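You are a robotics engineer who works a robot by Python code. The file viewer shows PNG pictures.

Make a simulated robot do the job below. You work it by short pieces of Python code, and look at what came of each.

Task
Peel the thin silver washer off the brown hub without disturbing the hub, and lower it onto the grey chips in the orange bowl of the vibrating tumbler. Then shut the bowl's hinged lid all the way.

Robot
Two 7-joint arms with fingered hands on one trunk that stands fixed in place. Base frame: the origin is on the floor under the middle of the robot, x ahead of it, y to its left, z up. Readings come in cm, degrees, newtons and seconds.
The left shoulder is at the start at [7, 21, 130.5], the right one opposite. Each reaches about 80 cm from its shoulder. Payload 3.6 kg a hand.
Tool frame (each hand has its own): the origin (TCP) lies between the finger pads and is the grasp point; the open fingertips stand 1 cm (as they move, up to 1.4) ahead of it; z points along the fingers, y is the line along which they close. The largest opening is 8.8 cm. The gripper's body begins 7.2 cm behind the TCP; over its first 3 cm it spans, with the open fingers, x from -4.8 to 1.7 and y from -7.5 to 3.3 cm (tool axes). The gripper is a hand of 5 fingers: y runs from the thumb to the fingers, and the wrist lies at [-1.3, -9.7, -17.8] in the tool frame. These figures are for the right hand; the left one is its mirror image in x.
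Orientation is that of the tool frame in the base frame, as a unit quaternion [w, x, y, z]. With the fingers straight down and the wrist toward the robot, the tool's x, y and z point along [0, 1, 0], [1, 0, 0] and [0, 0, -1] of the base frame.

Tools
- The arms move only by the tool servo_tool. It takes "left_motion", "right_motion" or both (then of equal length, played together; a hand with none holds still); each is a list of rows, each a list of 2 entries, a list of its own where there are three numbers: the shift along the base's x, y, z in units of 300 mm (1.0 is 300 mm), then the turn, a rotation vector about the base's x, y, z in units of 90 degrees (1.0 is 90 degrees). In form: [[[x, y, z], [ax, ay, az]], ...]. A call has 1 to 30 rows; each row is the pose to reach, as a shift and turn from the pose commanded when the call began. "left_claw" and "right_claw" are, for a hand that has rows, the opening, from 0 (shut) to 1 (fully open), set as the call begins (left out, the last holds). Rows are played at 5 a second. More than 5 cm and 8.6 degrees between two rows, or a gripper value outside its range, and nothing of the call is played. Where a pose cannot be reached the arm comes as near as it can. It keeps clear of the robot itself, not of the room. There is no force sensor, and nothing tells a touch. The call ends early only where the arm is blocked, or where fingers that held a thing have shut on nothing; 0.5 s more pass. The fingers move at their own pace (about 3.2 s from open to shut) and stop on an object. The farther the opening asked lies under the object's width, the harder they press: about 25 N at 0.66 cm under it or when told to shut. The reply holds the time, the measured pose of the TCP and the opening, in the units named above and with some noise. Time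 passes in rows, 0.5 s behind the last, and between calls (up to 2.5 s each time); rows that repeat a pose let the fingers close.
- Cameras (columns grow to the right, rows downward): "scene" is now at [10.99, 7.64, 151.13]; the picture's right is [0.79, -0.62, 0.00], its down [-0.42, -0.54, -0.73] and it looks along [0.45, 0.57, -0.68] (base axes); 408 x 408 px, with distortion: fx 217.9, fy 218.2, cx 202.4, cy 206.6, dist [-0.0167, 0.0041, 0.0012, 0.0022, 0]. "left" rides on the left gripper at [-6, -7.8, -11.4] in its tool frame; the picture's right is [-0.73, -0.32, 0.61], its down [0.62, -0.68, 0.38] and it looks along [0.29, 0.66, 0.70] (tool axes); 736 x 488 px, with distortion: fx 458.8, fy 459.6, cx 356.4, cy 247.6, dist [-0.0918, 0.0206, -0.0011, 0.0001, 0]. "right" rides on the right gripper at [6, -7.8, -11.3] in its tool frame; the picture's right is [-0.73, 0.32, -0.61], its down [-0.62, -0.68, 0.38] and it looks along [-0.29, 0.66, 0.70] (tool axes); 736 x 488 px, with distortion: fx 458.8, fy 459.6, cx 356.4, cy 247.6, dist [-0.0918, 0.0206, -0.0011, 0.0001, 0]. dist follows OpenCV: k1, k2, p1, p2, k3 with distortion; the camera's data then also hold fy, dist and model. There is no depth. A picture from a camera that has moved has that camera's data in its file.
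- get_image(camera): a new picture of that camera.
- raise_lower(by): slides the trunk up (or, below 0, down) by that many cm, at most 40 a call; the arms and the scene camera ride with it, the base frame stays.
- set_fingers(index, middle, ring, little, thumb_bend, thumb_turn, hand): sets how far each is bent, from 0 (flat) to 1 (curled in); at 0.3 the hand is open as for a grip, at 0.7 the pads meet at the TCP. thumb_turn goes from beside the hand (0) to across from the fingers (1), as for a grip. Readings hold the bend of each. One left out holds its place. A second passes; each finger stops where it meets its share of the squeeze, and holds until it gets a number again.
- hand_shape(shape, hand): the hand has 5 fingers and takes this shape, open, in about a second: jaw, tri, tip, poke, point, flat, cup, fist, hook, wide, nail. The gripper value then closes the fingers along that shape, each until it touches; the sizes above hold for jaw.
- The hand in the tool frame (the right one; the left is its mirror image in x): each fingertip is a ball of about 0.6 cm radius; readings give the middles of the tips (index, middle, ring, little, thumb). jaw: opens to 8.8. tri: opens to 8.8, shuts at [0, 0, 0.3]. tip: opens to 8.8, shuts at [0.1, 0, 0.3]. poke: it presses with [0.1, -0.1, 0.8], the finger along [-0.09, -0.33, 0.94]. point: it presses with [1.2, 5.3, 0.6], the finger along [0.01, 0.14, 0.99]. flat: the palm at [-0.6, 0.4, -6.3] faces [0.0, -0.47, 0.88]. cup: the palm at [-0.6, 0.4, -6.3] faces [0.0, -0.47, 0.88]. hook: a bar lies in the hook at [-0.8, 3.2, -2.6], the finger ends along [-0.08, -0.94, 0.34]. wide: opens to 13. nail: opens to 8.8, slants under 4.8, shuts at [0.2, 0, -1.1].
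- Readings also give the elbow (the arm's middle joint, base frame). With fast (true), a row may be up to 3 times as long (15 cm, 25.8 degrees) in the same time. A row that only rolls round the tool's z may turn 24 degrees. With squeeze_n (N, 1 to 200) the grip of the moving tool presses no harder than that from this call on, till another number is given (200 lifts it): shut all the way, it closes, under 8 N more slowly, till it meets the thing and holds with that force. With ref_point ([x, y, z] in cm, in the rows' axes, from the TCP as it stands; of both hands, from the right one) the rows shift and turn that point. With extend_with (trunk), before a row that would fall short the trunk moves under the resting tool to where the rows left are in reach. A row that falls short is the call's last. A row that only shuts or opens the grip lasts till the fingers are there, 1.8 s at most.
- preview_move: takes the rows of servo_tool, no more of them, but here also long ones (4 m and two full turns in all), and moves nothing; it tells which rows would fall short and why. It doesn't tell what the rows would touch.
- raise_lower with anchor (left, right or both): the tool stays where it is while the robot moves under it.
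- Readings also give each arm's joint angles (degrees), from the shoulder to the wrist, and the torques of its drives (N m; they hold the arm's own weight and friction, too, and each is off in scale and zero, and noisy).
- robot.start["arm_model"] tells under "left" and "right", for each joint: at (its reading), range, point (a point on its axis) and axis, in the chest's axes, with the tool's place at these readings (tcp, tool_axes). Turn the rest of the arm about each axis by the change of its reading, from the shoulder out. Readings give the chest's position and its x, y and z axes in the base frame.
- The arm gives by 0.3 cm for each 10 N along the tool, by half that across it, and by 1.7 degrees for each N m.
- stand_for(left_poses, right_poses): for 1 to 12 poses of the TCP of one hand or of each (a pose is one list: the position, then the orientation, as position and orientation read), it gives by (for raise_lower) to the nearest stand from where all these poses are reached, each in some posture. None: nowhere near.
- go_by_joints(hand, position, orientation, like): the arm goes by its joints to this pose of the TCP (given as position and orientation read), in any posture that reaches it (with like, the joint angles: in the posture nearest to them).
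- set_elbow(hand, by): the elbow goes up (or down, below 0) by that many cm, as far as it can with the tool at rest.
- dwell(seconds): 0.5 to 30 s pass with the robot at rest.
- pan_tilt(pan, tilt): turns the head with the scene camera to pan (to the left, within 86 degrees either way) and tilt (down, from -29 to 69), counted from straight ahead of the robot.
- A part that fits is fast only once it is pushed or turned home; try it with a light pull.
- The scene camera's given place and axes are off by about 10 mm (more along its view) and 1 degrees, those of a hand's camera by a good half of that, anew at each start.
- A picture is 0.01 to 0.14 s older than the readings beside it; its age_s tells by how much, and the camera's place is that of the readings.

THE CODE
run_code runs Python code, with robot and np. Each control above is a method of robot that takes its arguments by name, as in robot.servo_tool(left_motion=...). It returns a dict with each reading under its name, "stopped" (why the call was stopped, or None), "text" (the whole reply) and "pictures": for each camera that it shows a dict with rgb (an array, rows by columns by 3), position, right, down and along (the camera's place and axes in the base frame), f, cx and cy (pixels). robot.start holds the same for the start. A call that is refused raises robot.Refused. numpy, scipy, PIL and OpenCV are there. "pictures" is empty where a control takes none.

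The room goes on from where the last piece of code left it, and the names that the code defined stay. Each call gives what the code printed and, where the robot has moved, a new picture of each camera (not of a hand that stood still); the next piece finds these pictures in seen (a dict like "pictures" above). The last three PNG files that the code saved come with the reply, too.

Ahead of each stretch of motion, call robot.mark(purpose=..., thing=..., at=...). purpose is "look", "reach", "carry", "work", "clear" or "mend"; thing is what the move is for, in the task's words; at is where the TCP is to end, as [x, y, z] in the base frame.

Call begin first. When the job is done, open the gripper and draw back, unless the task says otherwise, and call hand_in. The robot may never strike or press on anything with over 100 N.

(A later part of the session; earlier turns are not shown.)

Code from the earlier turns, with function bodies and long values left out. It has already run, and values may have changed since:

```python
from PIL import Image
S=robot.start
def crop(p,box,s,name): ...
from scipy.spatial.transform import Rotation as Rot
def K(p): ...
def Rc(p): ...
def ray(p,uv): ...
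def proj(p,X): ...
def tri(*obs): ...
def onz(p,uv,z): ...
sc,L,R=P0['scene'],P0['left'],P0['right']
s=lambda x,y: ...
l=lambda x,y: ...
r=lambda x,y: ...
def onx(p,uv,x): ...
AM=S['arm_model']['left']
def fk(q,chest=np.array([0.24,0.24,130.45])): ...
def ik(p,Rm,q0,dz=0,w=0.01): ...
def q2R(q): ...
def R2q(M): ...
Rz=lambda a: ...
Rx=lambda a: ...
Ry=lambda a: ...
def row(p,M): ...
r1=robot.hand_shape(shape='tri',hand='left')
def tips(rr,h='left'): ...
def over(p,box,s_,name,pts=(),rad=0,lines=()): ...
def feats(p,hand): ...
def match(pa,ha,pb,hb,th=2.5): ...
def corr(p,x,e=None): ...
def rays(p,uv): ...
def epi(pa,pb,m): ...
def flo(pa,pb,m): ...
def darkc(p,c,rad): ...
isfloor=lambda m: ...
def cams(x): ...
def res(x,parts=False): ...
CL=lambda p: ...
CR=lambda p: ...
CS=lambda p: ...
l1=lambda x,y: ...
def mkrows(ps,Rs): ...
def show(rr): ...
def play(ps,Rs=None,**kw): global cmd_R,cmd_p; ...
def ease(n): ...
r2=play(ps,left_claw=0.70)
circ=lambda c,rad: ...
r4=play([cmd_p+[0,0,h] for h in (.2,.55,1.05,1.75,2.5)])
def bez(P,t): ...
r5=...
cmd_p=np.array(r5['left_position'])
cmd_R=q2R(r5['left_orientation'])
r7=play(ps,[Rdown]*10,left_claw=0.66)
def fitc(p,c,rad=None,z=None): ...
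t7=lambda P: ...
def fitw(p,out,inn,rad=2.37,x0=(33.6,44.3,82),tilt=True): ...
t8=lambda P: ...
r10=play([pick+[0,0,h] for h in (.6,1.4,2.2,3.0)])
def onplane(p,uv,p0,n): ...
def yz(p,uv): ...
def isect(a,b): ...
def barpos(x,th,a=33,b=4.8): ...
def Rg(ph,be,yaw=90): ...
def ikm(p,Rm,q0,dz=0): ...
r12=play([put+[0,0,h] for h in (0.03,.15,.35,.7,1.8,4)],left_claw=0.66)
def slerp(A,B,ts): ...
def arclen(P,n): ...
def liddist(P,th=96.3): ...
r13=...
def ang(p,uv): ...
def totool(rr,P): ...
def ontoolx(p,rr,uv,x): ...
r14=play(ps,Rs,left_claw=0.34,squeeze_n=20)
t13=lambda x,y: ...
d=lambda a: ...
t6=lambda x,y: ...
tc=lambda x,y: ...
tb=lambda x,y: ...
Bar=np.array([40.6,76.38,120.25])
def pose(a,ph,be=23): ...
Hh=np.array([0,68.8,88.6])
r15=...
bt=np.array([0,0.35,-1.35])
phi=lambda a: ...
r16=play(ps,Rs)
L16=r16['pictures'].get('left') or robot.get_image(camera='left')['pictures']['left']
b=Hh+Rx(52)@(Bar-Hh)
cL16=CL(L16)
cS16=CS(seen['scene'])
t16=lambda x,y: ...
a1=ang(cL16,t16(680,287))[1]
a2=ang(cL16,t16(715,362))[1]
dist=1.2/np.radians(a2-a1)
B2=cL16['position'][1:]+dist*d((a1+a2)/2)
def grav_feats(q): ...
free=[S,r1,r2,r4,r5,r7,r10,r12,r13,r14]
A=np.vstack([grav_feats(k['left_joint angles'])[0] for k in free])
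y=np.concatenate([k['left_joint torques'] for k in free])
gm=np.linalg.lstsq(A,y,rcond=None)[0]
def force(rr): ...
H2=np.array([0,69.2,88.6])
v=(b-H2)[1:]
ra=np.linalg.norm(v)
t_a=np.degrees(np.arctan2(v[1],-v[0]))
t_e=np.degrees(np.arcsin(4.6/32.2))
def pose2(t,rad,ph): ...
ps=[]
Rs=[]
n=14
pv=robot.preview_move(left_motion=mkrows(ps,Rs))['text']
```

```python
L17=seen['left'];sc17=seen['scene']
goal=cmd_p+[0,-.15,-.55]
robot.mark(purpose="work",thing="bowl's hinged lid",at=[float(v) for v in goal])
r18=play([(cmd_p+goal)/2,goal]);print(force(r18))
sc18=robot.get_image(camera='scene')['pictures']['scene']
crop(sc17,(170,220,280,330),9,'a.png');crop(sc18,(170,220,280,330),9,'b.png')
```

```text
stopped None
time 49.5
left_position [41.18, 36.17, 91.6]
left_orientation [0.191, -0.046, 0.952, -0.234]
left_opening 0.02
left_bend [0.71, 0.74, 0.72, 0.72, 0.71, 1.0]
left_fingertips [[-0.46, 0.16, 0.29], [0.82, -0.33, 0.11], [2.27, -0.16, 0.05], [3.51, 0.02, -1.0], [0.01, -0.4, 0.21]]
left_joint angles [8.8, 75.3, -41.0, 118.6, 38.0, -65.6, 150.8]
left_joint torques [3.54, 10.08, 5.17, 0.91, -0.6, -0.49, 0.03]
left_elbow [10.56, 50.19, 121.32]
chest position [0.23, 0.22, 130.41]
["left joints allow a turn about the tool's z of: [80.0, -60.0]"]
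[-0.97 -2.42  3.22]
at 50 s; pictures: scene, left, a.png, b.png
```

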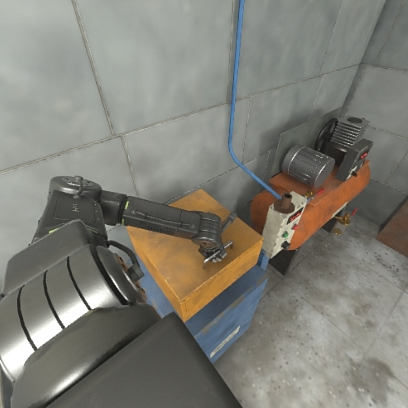

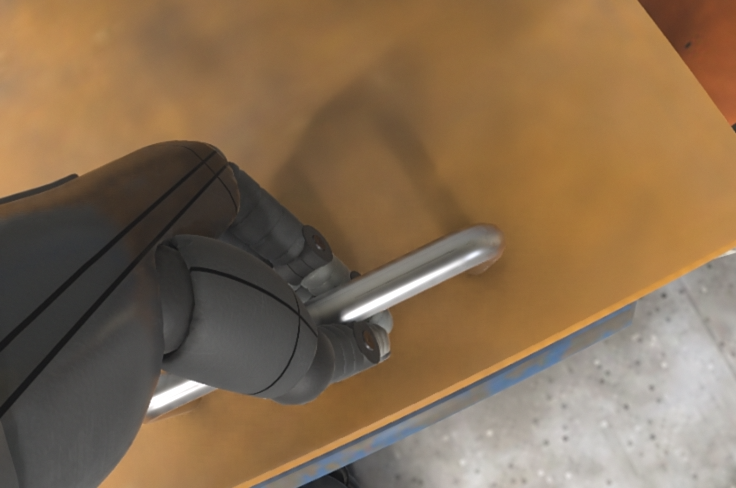

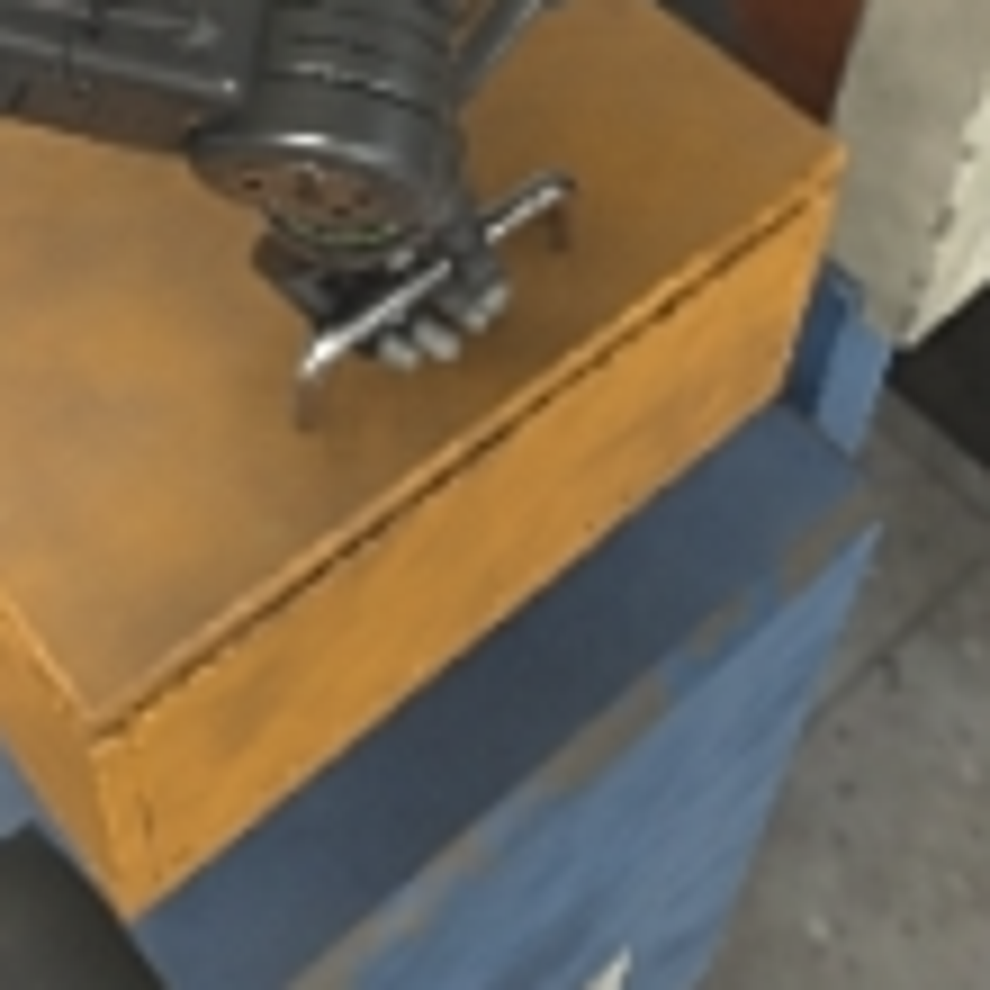

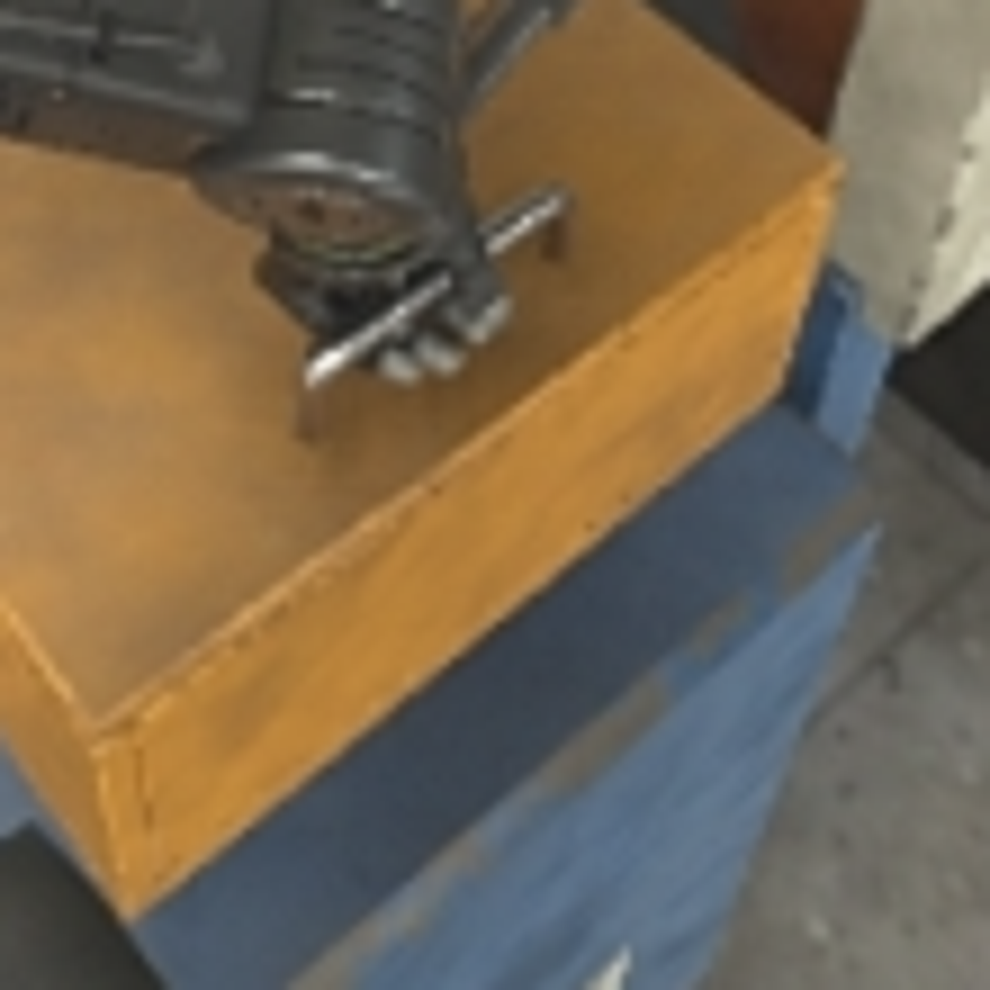

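```python
L18=seen['left']
goal=cmd_p+[0,-.08,-.45]
robot.mark(purpose="work",thing="bowl's hinged lid",at=[float(v) for v in goal])
r19=play([(cmd_p+goal)/2,goal]);print(force(r19),goal)
sc19=robot.get_image(camera='scene')['pictures']['scene']
crop(sc19,(170,220,280,330),9,'b.png')
```

```text
stopped None
time 50.4
left_position [41.12, 35.95, 91.27]
left_orientation [0.191, -0.047, 0.952, -0.233]
left_opening 0.02
left_bend [0.71, 0.73, 0.72, 0.72, 0.71, 1.0]
left_fingertips [[-0.46, 0.16, 0.29], [0.82, -0.33, 0.11], [2.27, -0.16, 0.05], [3.51, 0.02, -1.0], [0.03, -0.31, 0.14]]
left_joint angles [8.6, 74.6, -41.2, 118.1, 37.4, -65.5, 150.8]
left_joint torques [3.36, 9.78, 5.26, 0.54, -0.62, -0.29, -0.01]
left_elbow [10.65, 50.0, 121.06]
chest position [0.2, 0.13, 130.49]
["left joints allow a turn about the tool's z of: [80.0, -60.0]"]
[-2.57 -2.5   5.16] [41.13 36.21 91.27]
at 50 s; pictures: scene, left, b.png
```

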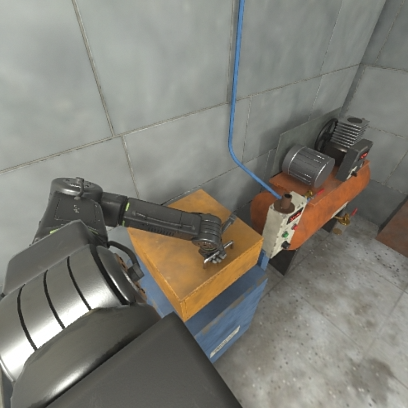

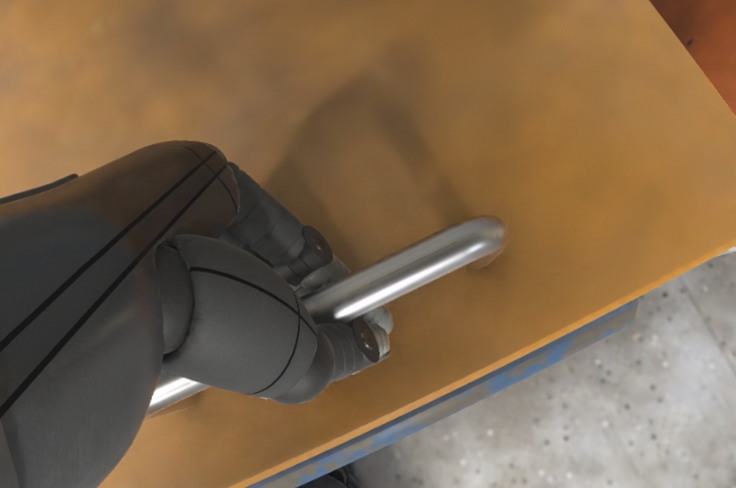

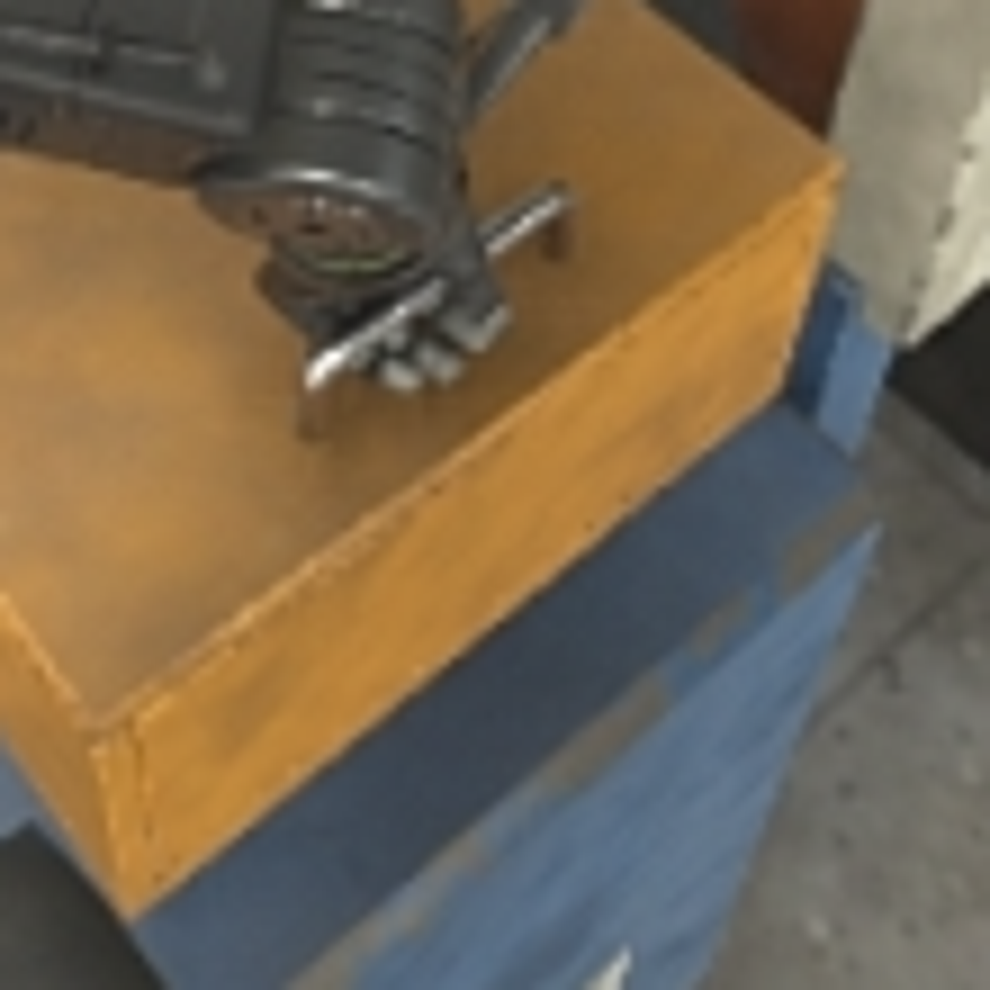

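```python
p0=cmd_p.copy();M=cmd_R.copy()
end=p0+M@np.array([0,.8,-8])+[-1,0,7]
robot.mark(purpose="clear",thing="bowl's hinged lid",at=[float(v) for v in end])
r20=play([p0+M@np.array([0,0,-h]) for h in (.03,.1,.2,.35,.5,.65)],left_claw=0.42)
if r20['left_opening']>3.0:
    ps=arclen([cmd_p,p0+M@np.array([0,.8,-3]),p0+M@np.array([0,.9,-8]),end],9)
    r21=play(ps)
    sc21=robot.get_image(camera='scene')['pictures']['scene'];R21=robot.get_image(camera='right')['pictures']['right']
    crop(sc21,(170,220,280,330),9,'b.png')
    Image.fromarray(np.hstack([np.asarray(R['rgb'])[80:200,:120],np.asarray(R21['rgb'])[80:200,:120]])).resize((1440,720),Image.BICUBIC).save('c.png')
```

```text
stopped None
time 53.1
left_position [40.96, 36.24, 92.1]
left_orientation [0.193, -0.048, 0.952, -0.234]
left_opening 3.77
left_bend [0.53, 0.5, 0.54, 0.52, 0.52, 1.0]
left_fingertips [[-0.53, 2.36, 0.34], [0.91, 2.68, 0.5], [2.35, 2.4, 0.11], [3.63, 2.67, -0.99], [0.02, -2.61, 0.19]]
left_joint angles [8.4, 76.6, -40.5, 119.1, 38.9, -65.1, 151.1]
left_joint torques [-1.83, 9.11, 0.58, -0.79, 0.32, -0.95, -0.19]
left_elbow [10.43, 50.31, 121.87]
chest position [0.09, -0.01, 130.4]
["left joints allow a turn about the tool's z of: [80.0, -60.0]"]
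stopped None
time 56.1
left_position [36.99, 40.38, 104.44]
left_orientation [0.193, -0.047, 0.951, -0.236]
left_opening 3.8
left_bend [0.53, 0.53, 0.52, 0.53, 0.52, 1.0]
left_fingertips [[-0.53, 2.36, 0.34], [0.88, 2.44, 0.39], [2.26, 2.56, 0.13], [3.63, 2.67, -0.99], [0.02, -2.61, 0.19]]
left_joint angles [10.6, 110.6, -39.9, 132.9, 60.3, -49.7, 153.3]
left_joint torques [3.09, 10.25, 4.69, -0.35, -0.22, 0.17, -0.1]
left_elbow [7.34, 50.3, 139.68]
chest position [0.25, 0.04, 130.31]
["left joints allow a turn about the tool's z of: [80.0, -110.0]"]
at 56 s; pictures: scene, left, b.png, c.png
```

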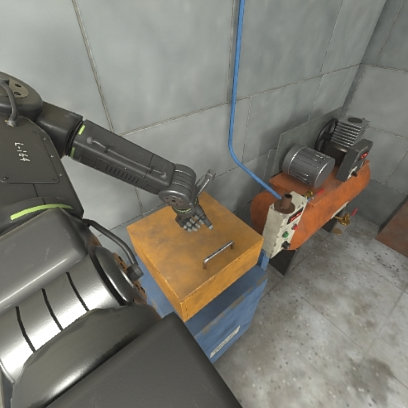

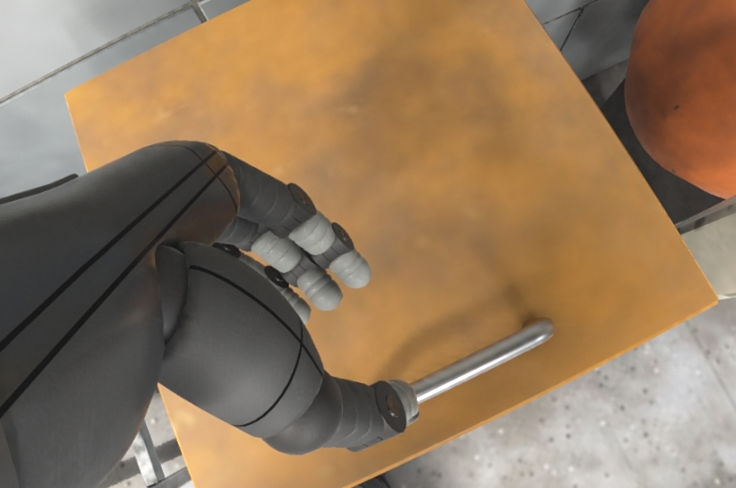

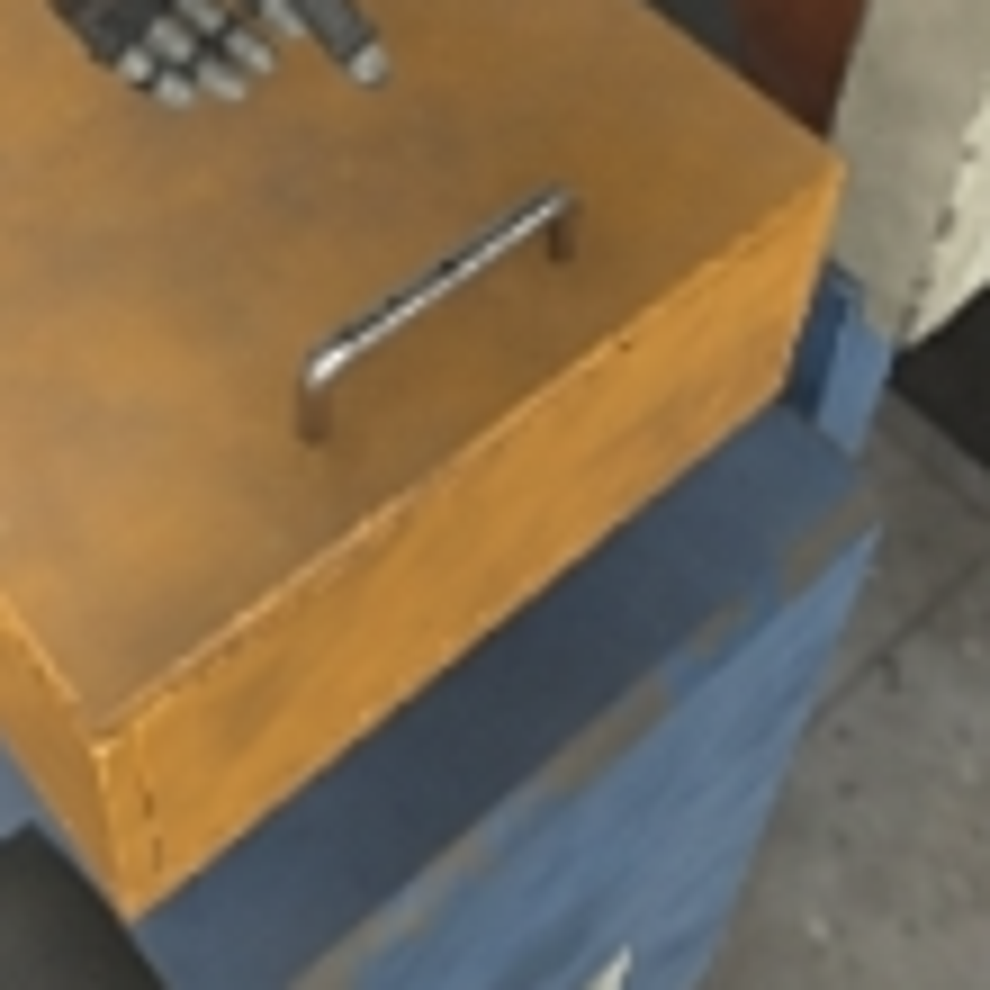

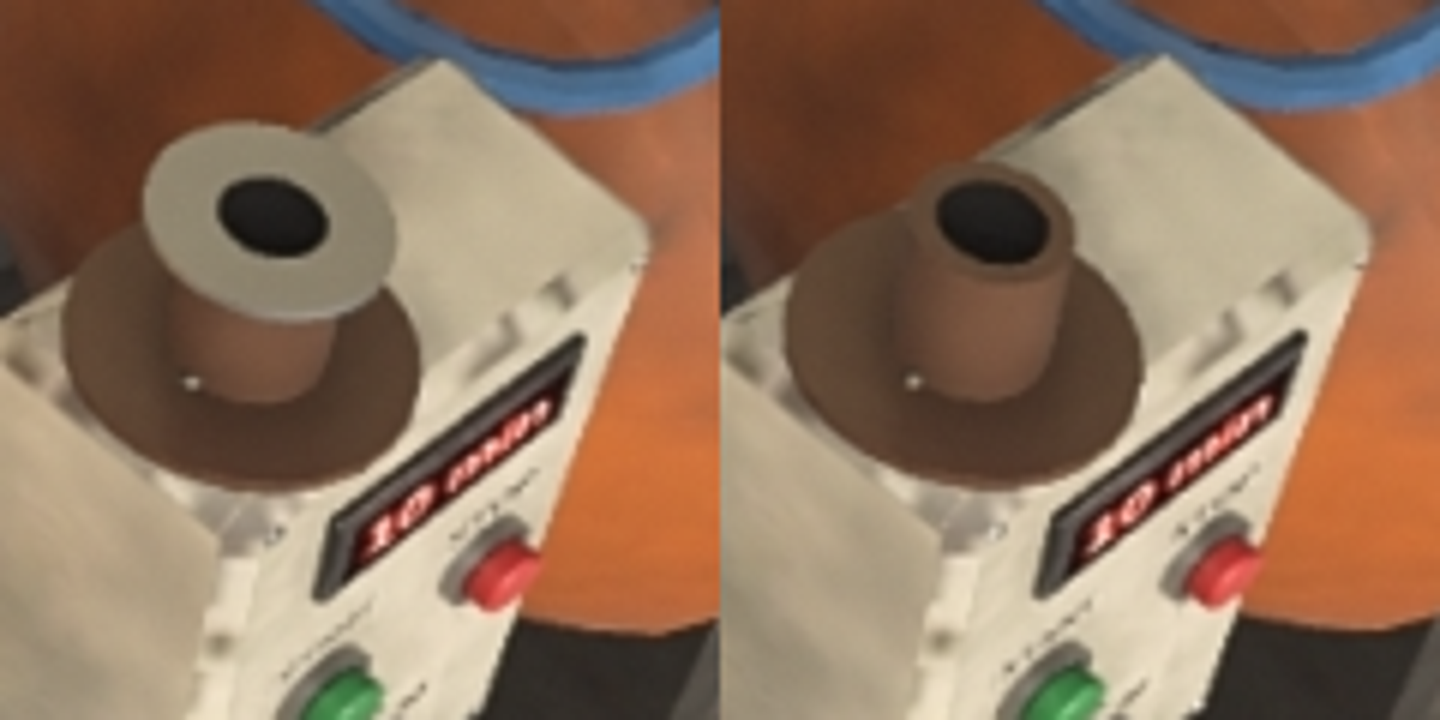

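```python
print(force(r20),tips(r20)[:,2],force(r21),tips(r21)[:,2])
```

```text
[ 2.22 -3.38 14.54] [90.91 90.14 90.09 90.42 93.15] [-0.17 -1.06  0.21] [103.24 102.68 102.36 102.75 105.5 ]
at 56 s; pictures: none, as the robot has not moved
```

Request:
hand_in()

```text
Handed in.
```

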